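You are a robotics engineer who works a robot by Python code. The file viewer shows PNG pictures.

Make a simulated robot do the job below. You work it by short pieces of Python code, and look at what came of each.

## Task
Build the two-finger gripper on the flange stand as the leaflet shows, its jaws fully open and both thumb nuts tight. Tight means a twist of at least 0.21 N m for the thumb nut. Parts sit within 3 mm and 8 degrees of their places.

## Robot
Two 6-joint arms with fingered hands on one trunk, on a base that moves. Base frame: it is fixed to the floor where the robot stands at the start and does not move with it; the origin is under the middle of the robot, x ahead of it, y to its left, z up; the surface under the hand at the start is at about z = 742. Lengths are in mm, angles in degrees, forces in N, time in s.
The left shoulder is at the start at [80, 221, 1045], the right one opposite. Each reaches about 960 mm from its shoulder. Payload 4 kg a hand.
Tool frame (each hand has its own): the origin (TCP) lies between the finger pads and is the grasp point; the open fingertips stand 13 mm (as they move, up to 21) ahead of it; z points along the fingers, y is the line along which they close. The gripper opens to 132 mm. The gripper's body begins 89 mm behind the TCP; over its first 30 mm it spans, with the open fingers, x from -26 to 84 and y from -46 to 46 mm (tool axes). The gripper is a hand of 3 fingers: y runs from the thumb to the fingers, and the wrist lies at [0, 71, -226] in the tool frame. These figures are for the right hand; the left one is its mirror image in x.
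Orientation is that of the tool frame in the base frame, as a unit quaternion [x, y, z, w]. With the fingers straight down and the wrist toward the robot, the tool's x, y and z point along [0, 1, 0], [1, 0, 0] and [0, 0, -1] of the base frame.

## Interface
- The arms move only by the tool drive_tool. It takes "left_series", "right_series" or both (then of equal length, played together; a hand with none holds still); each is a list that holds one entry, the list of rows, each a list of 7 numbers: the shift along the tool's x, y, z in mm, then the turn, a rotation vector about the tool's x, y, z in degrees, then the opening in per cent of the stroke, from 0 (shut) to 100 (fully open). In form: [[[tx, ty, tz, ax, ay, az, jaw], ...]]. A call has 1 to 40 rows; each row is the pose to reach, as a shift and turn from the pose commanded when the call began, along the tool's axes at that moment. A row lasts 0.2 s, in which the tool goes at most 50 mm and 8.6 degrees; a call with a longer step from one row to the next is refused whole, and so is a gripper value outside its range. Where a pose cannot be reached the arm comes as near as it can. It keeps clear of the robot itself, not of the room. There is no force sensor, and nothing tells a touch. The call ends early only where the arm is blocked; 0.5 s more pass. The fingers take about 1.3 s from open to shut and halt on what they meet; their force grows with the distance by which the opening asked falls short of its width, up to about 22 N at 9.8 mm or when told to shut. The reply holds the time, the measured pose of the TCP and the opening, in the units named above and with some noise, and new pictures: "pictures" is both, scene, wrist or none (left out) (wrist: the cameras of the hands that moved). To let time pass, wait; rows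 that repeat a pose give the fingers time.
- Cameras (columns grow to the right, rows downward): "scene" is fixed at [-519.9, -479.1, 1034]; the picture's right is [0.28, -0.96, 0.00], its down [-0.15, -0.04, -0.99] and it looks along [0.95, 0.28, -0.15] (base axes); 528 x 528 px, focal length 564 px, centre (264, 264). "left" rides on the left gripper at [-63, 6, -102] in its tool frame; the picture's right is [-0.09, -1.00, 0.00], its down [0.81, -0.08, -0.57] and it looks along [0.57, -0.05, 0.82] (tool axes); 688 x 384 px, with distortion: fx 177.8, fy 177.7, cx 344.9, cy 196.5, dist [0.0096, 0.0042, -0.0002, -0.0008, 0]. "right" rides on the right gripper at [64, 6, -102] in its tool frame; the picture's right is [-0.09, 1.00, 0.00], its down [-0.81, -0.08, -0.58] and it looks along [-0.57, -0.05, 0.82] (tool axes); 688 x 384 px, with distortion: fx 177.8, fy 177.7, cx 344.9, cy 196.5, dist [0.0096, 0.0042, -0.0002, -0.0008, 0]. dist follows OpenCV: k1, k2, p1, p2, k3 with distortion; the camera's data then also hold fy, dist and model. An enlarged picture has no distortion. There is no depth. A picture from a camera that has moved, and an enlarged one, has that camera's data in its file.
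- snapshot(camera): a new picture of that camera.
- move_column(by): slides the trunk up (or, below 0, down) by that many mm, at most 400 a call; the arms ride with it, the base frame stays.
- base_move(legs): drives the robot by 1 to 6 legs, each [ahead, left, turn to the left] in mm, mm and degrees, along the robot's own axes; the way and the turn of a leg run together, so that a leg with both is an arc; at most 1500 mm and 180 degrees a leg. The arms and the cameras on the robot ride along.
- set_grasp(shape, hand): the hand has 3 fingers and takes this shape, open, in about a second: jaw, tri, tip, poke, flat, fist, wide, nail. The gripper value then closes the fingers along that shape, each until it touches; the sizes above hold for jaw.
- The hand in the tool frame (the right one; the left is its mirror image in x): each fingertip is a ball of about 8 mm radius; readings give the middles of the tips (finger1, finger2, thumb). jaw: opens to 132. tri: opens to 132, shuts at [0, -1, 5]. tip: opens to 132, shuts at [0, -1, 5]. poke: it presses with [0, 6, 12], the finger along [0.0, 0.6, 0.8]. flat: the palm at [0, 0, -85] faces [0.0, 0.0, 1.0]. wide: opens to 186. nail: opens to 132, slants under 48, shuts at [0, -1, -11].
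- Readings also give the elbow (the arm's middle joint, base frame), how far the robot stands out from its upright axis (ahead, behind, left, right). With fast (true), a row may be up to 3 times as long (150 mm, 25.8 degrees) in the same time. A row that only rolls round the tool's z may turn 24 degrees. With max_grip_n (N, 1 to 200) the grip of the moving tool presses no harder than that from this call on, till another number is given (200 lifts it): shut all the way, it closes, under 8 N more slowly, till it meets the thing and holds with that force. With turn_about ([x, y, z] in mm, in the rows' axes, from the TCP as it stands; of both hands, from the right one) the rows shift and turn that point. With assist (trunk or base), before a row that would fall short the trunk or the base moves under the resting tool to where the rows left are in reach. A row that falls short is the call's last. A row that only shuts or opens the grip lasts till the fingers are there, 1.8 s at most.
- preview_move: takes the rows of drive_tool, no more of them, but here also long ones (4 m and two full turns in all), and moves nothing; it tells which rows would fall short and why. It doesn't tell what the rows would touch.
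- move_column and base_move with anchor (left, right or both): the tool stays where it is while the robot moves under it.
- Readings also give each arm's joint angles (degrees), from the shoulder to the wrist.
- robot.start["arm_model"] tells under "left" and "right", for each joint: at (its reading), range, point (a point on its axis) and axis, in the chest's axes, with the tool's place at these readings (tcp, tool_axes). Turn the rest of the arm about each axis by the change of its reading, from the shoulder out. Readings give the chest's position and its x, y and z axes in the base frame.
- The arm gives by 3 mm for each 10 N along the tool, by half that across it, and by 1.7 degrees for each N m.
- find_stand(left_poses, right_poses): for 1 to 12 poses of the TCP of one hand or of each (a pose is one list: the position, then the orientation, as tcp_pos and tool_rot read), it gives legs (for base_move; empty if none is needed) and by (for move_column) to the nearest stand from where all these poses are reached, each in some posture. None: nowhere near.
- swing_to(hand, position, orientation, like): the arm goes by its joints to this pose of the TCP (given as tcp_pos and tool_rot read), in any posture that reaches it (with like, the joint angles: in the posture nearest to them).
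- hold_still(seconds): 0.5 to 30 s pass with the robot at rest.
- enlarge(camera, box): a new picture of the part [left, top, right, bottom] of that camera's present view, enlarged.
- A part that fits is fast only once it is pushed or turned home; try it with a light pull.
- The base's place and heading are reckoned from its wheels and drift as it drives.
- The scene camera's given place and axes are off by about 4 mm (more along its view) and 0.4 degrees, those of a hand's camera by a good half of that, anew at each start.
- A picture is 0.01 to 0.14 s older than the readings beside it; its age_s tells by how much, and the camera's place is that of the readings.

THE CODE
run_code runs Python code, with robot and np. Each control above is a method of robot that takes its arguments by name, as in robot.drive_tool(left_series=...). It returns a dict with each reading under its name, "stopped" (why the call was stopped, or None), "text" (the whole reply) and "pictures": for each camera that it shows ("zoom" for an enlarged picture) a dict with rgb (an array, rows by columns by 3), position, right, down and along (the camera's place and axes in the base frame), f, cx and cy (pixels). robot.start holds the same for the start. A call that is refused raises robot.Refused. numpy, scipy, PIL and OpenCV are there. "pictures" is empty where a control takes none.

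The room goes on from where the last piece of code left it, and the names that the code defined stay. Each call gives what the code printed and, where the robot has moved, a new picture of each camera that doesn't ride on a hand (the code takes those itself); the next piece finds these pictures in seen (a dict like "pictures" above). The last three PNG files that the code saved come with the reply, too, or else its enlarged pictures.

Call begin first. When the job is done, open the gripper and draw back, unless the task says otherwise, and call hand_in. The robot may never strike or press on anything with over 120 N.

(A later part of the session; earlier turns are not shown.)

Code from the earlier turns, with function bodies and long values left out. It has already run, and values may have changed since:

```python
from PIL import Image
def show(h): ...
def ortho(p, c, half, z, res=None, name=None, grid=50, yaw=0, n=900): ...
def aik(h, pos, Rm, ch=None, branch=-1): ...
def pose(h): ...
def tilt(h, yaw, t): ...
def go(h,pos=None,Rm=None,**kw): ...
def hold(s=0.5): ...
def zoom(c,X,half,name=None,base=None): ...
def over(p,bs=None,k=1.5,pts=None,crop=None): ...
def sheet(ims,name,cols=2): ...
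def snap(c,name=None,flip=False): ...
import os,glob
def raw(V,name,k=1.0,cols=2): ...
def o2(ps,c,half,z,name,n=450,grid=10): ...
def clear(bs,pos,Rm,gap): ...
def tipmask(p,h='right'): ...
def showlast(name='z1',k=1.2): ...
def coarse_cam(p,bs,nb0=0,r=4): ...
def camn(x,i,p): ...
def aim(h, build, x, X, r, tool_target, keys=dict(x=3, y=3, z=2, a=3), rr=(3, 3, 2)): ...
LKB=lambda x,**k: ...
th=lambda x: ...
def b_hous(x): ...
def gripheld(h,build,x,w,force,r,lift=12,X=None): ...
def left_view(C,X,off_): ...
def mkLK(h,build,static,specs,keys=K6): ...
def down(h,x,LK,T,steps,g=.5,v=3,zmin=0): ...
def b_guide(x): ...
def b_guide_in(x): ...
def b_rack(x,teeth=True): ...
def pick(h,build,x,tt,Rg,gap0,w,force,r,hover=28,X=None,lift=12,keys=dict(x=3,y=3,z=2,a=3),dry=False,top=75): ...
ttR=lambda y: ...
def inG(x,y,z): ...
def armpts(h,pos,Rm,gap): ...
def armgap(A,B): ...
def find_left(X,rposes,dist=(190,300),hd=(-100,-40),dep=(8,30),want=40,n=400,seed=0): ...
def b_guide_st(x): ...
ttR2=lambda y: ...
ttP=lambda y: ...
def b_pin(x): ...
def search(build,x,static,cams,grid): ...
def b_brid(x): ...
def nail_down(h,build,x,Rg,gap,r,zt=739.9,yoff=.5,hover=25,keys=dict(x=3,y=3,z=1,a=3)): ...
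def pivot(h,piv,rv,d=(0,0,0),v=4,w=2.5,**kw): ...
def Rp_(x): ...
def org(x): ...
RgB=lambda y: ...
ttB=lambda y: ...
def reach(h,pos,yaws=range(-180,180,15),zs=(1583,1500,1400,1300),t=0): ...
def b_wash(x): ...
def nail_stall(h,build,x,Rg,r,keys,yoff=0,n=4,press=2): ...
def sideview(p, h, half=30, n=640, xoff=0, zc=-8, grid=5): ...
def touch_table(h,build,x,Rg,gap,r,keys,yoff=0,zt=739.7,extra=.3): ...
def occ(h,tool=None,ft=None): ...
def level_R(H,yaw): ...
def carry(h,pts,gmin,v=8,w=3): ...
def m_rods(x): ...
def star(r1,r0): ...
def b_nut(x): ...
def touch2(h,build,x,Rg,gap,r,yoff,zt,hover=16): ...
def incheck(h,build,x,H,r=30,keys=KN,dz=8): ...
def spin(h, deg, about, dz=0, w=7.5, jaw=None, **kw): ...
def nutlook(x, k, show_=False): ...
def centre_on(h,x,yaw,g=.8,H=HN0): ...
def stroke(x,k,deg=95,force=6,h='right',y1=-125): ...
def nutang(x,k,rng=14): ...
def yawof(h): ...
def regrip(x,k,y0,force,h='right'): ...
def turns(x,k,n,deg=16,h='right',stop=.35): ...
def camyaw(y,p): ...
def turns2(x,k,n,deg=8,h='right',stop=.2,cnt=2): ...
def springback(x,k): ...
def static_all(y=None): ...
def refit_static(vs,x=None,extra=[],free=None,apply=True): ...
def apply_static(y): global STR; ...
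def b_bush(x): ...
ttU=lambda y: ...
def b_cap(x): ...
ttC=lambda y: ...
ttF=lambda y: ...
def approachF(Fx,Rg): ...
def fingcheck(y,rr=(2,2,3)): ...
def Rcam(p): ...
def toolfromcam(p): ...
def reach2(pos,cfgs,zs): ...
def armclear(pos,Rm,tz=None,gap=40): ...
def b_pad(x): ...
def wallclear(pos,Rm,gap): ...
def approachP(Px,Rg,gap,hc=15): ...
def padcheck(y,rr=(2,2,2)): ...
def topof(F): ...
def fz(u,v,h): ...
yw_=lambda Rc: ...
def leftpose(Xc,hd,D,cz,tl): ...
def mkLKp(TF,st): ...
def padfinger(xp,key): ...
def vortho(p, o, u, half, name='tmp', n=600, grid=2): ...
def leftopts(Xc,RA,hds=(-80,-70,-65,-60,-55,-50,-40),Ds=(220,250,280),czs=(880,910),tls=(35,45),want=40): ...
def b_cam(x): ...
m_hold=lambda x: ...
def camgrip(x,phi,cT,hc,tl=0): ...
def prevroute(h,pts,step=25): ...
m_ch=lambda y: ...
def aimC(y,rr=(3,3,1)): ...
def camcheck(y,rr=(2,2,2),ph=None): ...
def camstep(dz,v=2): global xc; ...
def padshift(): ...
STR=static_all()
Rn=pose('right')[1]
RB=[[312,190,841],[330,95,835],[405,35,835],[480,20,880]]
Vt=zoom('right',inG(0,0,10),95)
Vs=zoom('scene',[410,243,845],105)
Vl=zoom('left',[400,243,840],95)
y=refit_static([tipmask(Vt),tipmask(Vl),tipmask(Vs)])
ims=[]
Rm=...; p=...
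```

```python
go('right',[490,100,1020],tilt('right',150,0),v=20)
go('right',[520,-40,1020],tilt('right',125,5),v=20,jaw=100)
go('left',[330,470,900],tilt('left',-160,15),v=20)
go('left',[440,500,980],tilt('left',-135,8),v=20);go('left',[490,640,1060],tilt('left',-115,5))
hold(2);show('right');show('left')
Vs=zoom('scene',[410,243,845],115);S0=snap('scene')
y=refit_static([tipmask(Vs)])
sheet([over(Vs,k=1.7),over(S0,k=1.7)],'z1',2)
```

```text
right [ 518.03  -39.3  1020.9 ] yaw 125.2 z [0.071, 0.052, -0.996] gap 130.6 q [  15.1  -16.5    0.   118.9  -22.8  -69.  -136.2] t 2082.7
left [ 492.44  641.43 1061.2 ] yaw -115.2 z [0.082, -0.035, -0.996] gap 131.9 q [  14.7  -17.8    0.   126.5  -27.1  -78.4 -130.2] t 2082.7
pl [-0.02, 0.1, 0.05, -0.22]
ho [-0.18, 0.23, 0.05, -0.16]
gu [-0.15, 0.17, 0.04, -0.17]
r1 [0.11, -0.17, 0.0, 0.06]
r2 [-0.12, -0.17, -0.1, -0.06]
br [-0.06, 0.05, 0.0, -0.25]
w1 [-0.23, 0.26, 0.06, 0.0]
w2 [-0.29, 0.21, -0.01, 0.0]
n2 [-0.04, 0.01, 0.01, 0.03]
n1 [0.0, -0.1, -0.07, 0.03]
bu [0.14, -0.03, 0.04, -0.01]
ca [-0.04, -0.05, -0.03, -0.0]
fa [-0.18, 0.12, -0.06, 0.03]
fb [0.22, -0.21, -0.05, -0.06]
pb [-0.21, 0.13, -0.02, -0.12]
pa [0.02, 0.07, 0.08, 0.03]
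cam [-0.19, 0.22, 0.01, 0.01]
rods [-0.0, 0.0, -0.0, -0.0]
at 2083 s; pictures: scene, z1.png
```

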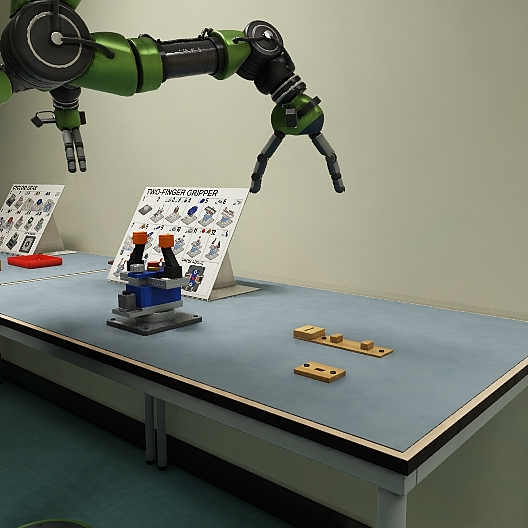

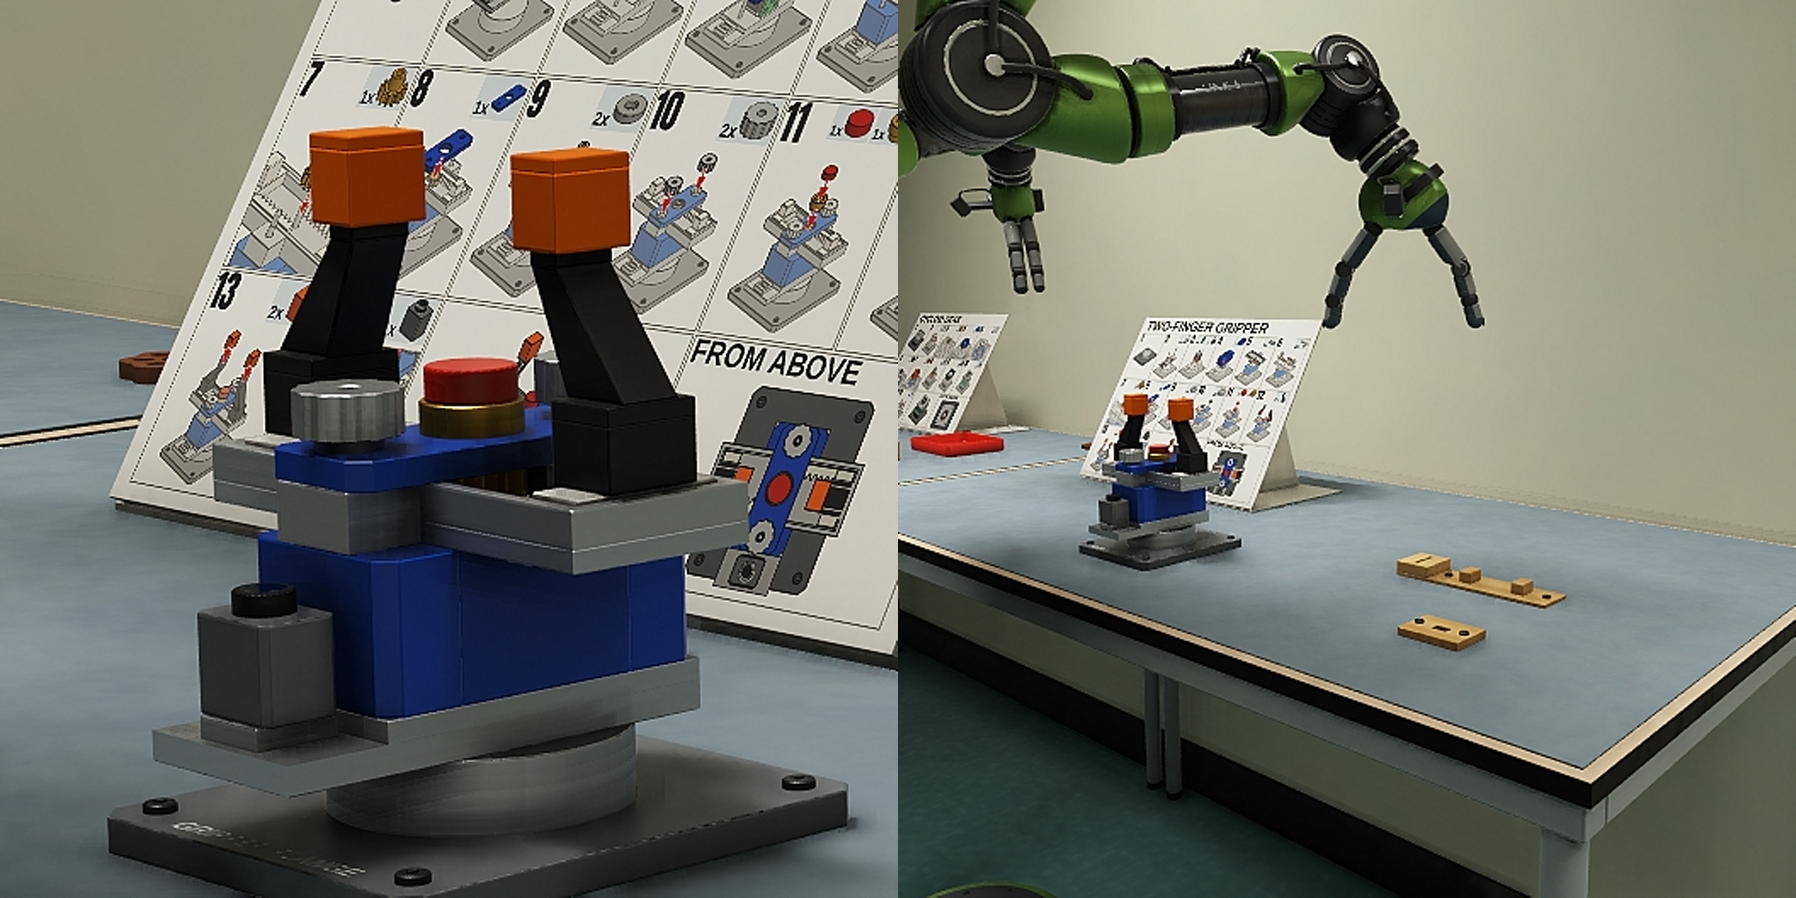

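Request:
hand_in()

```text
Handed in.
```

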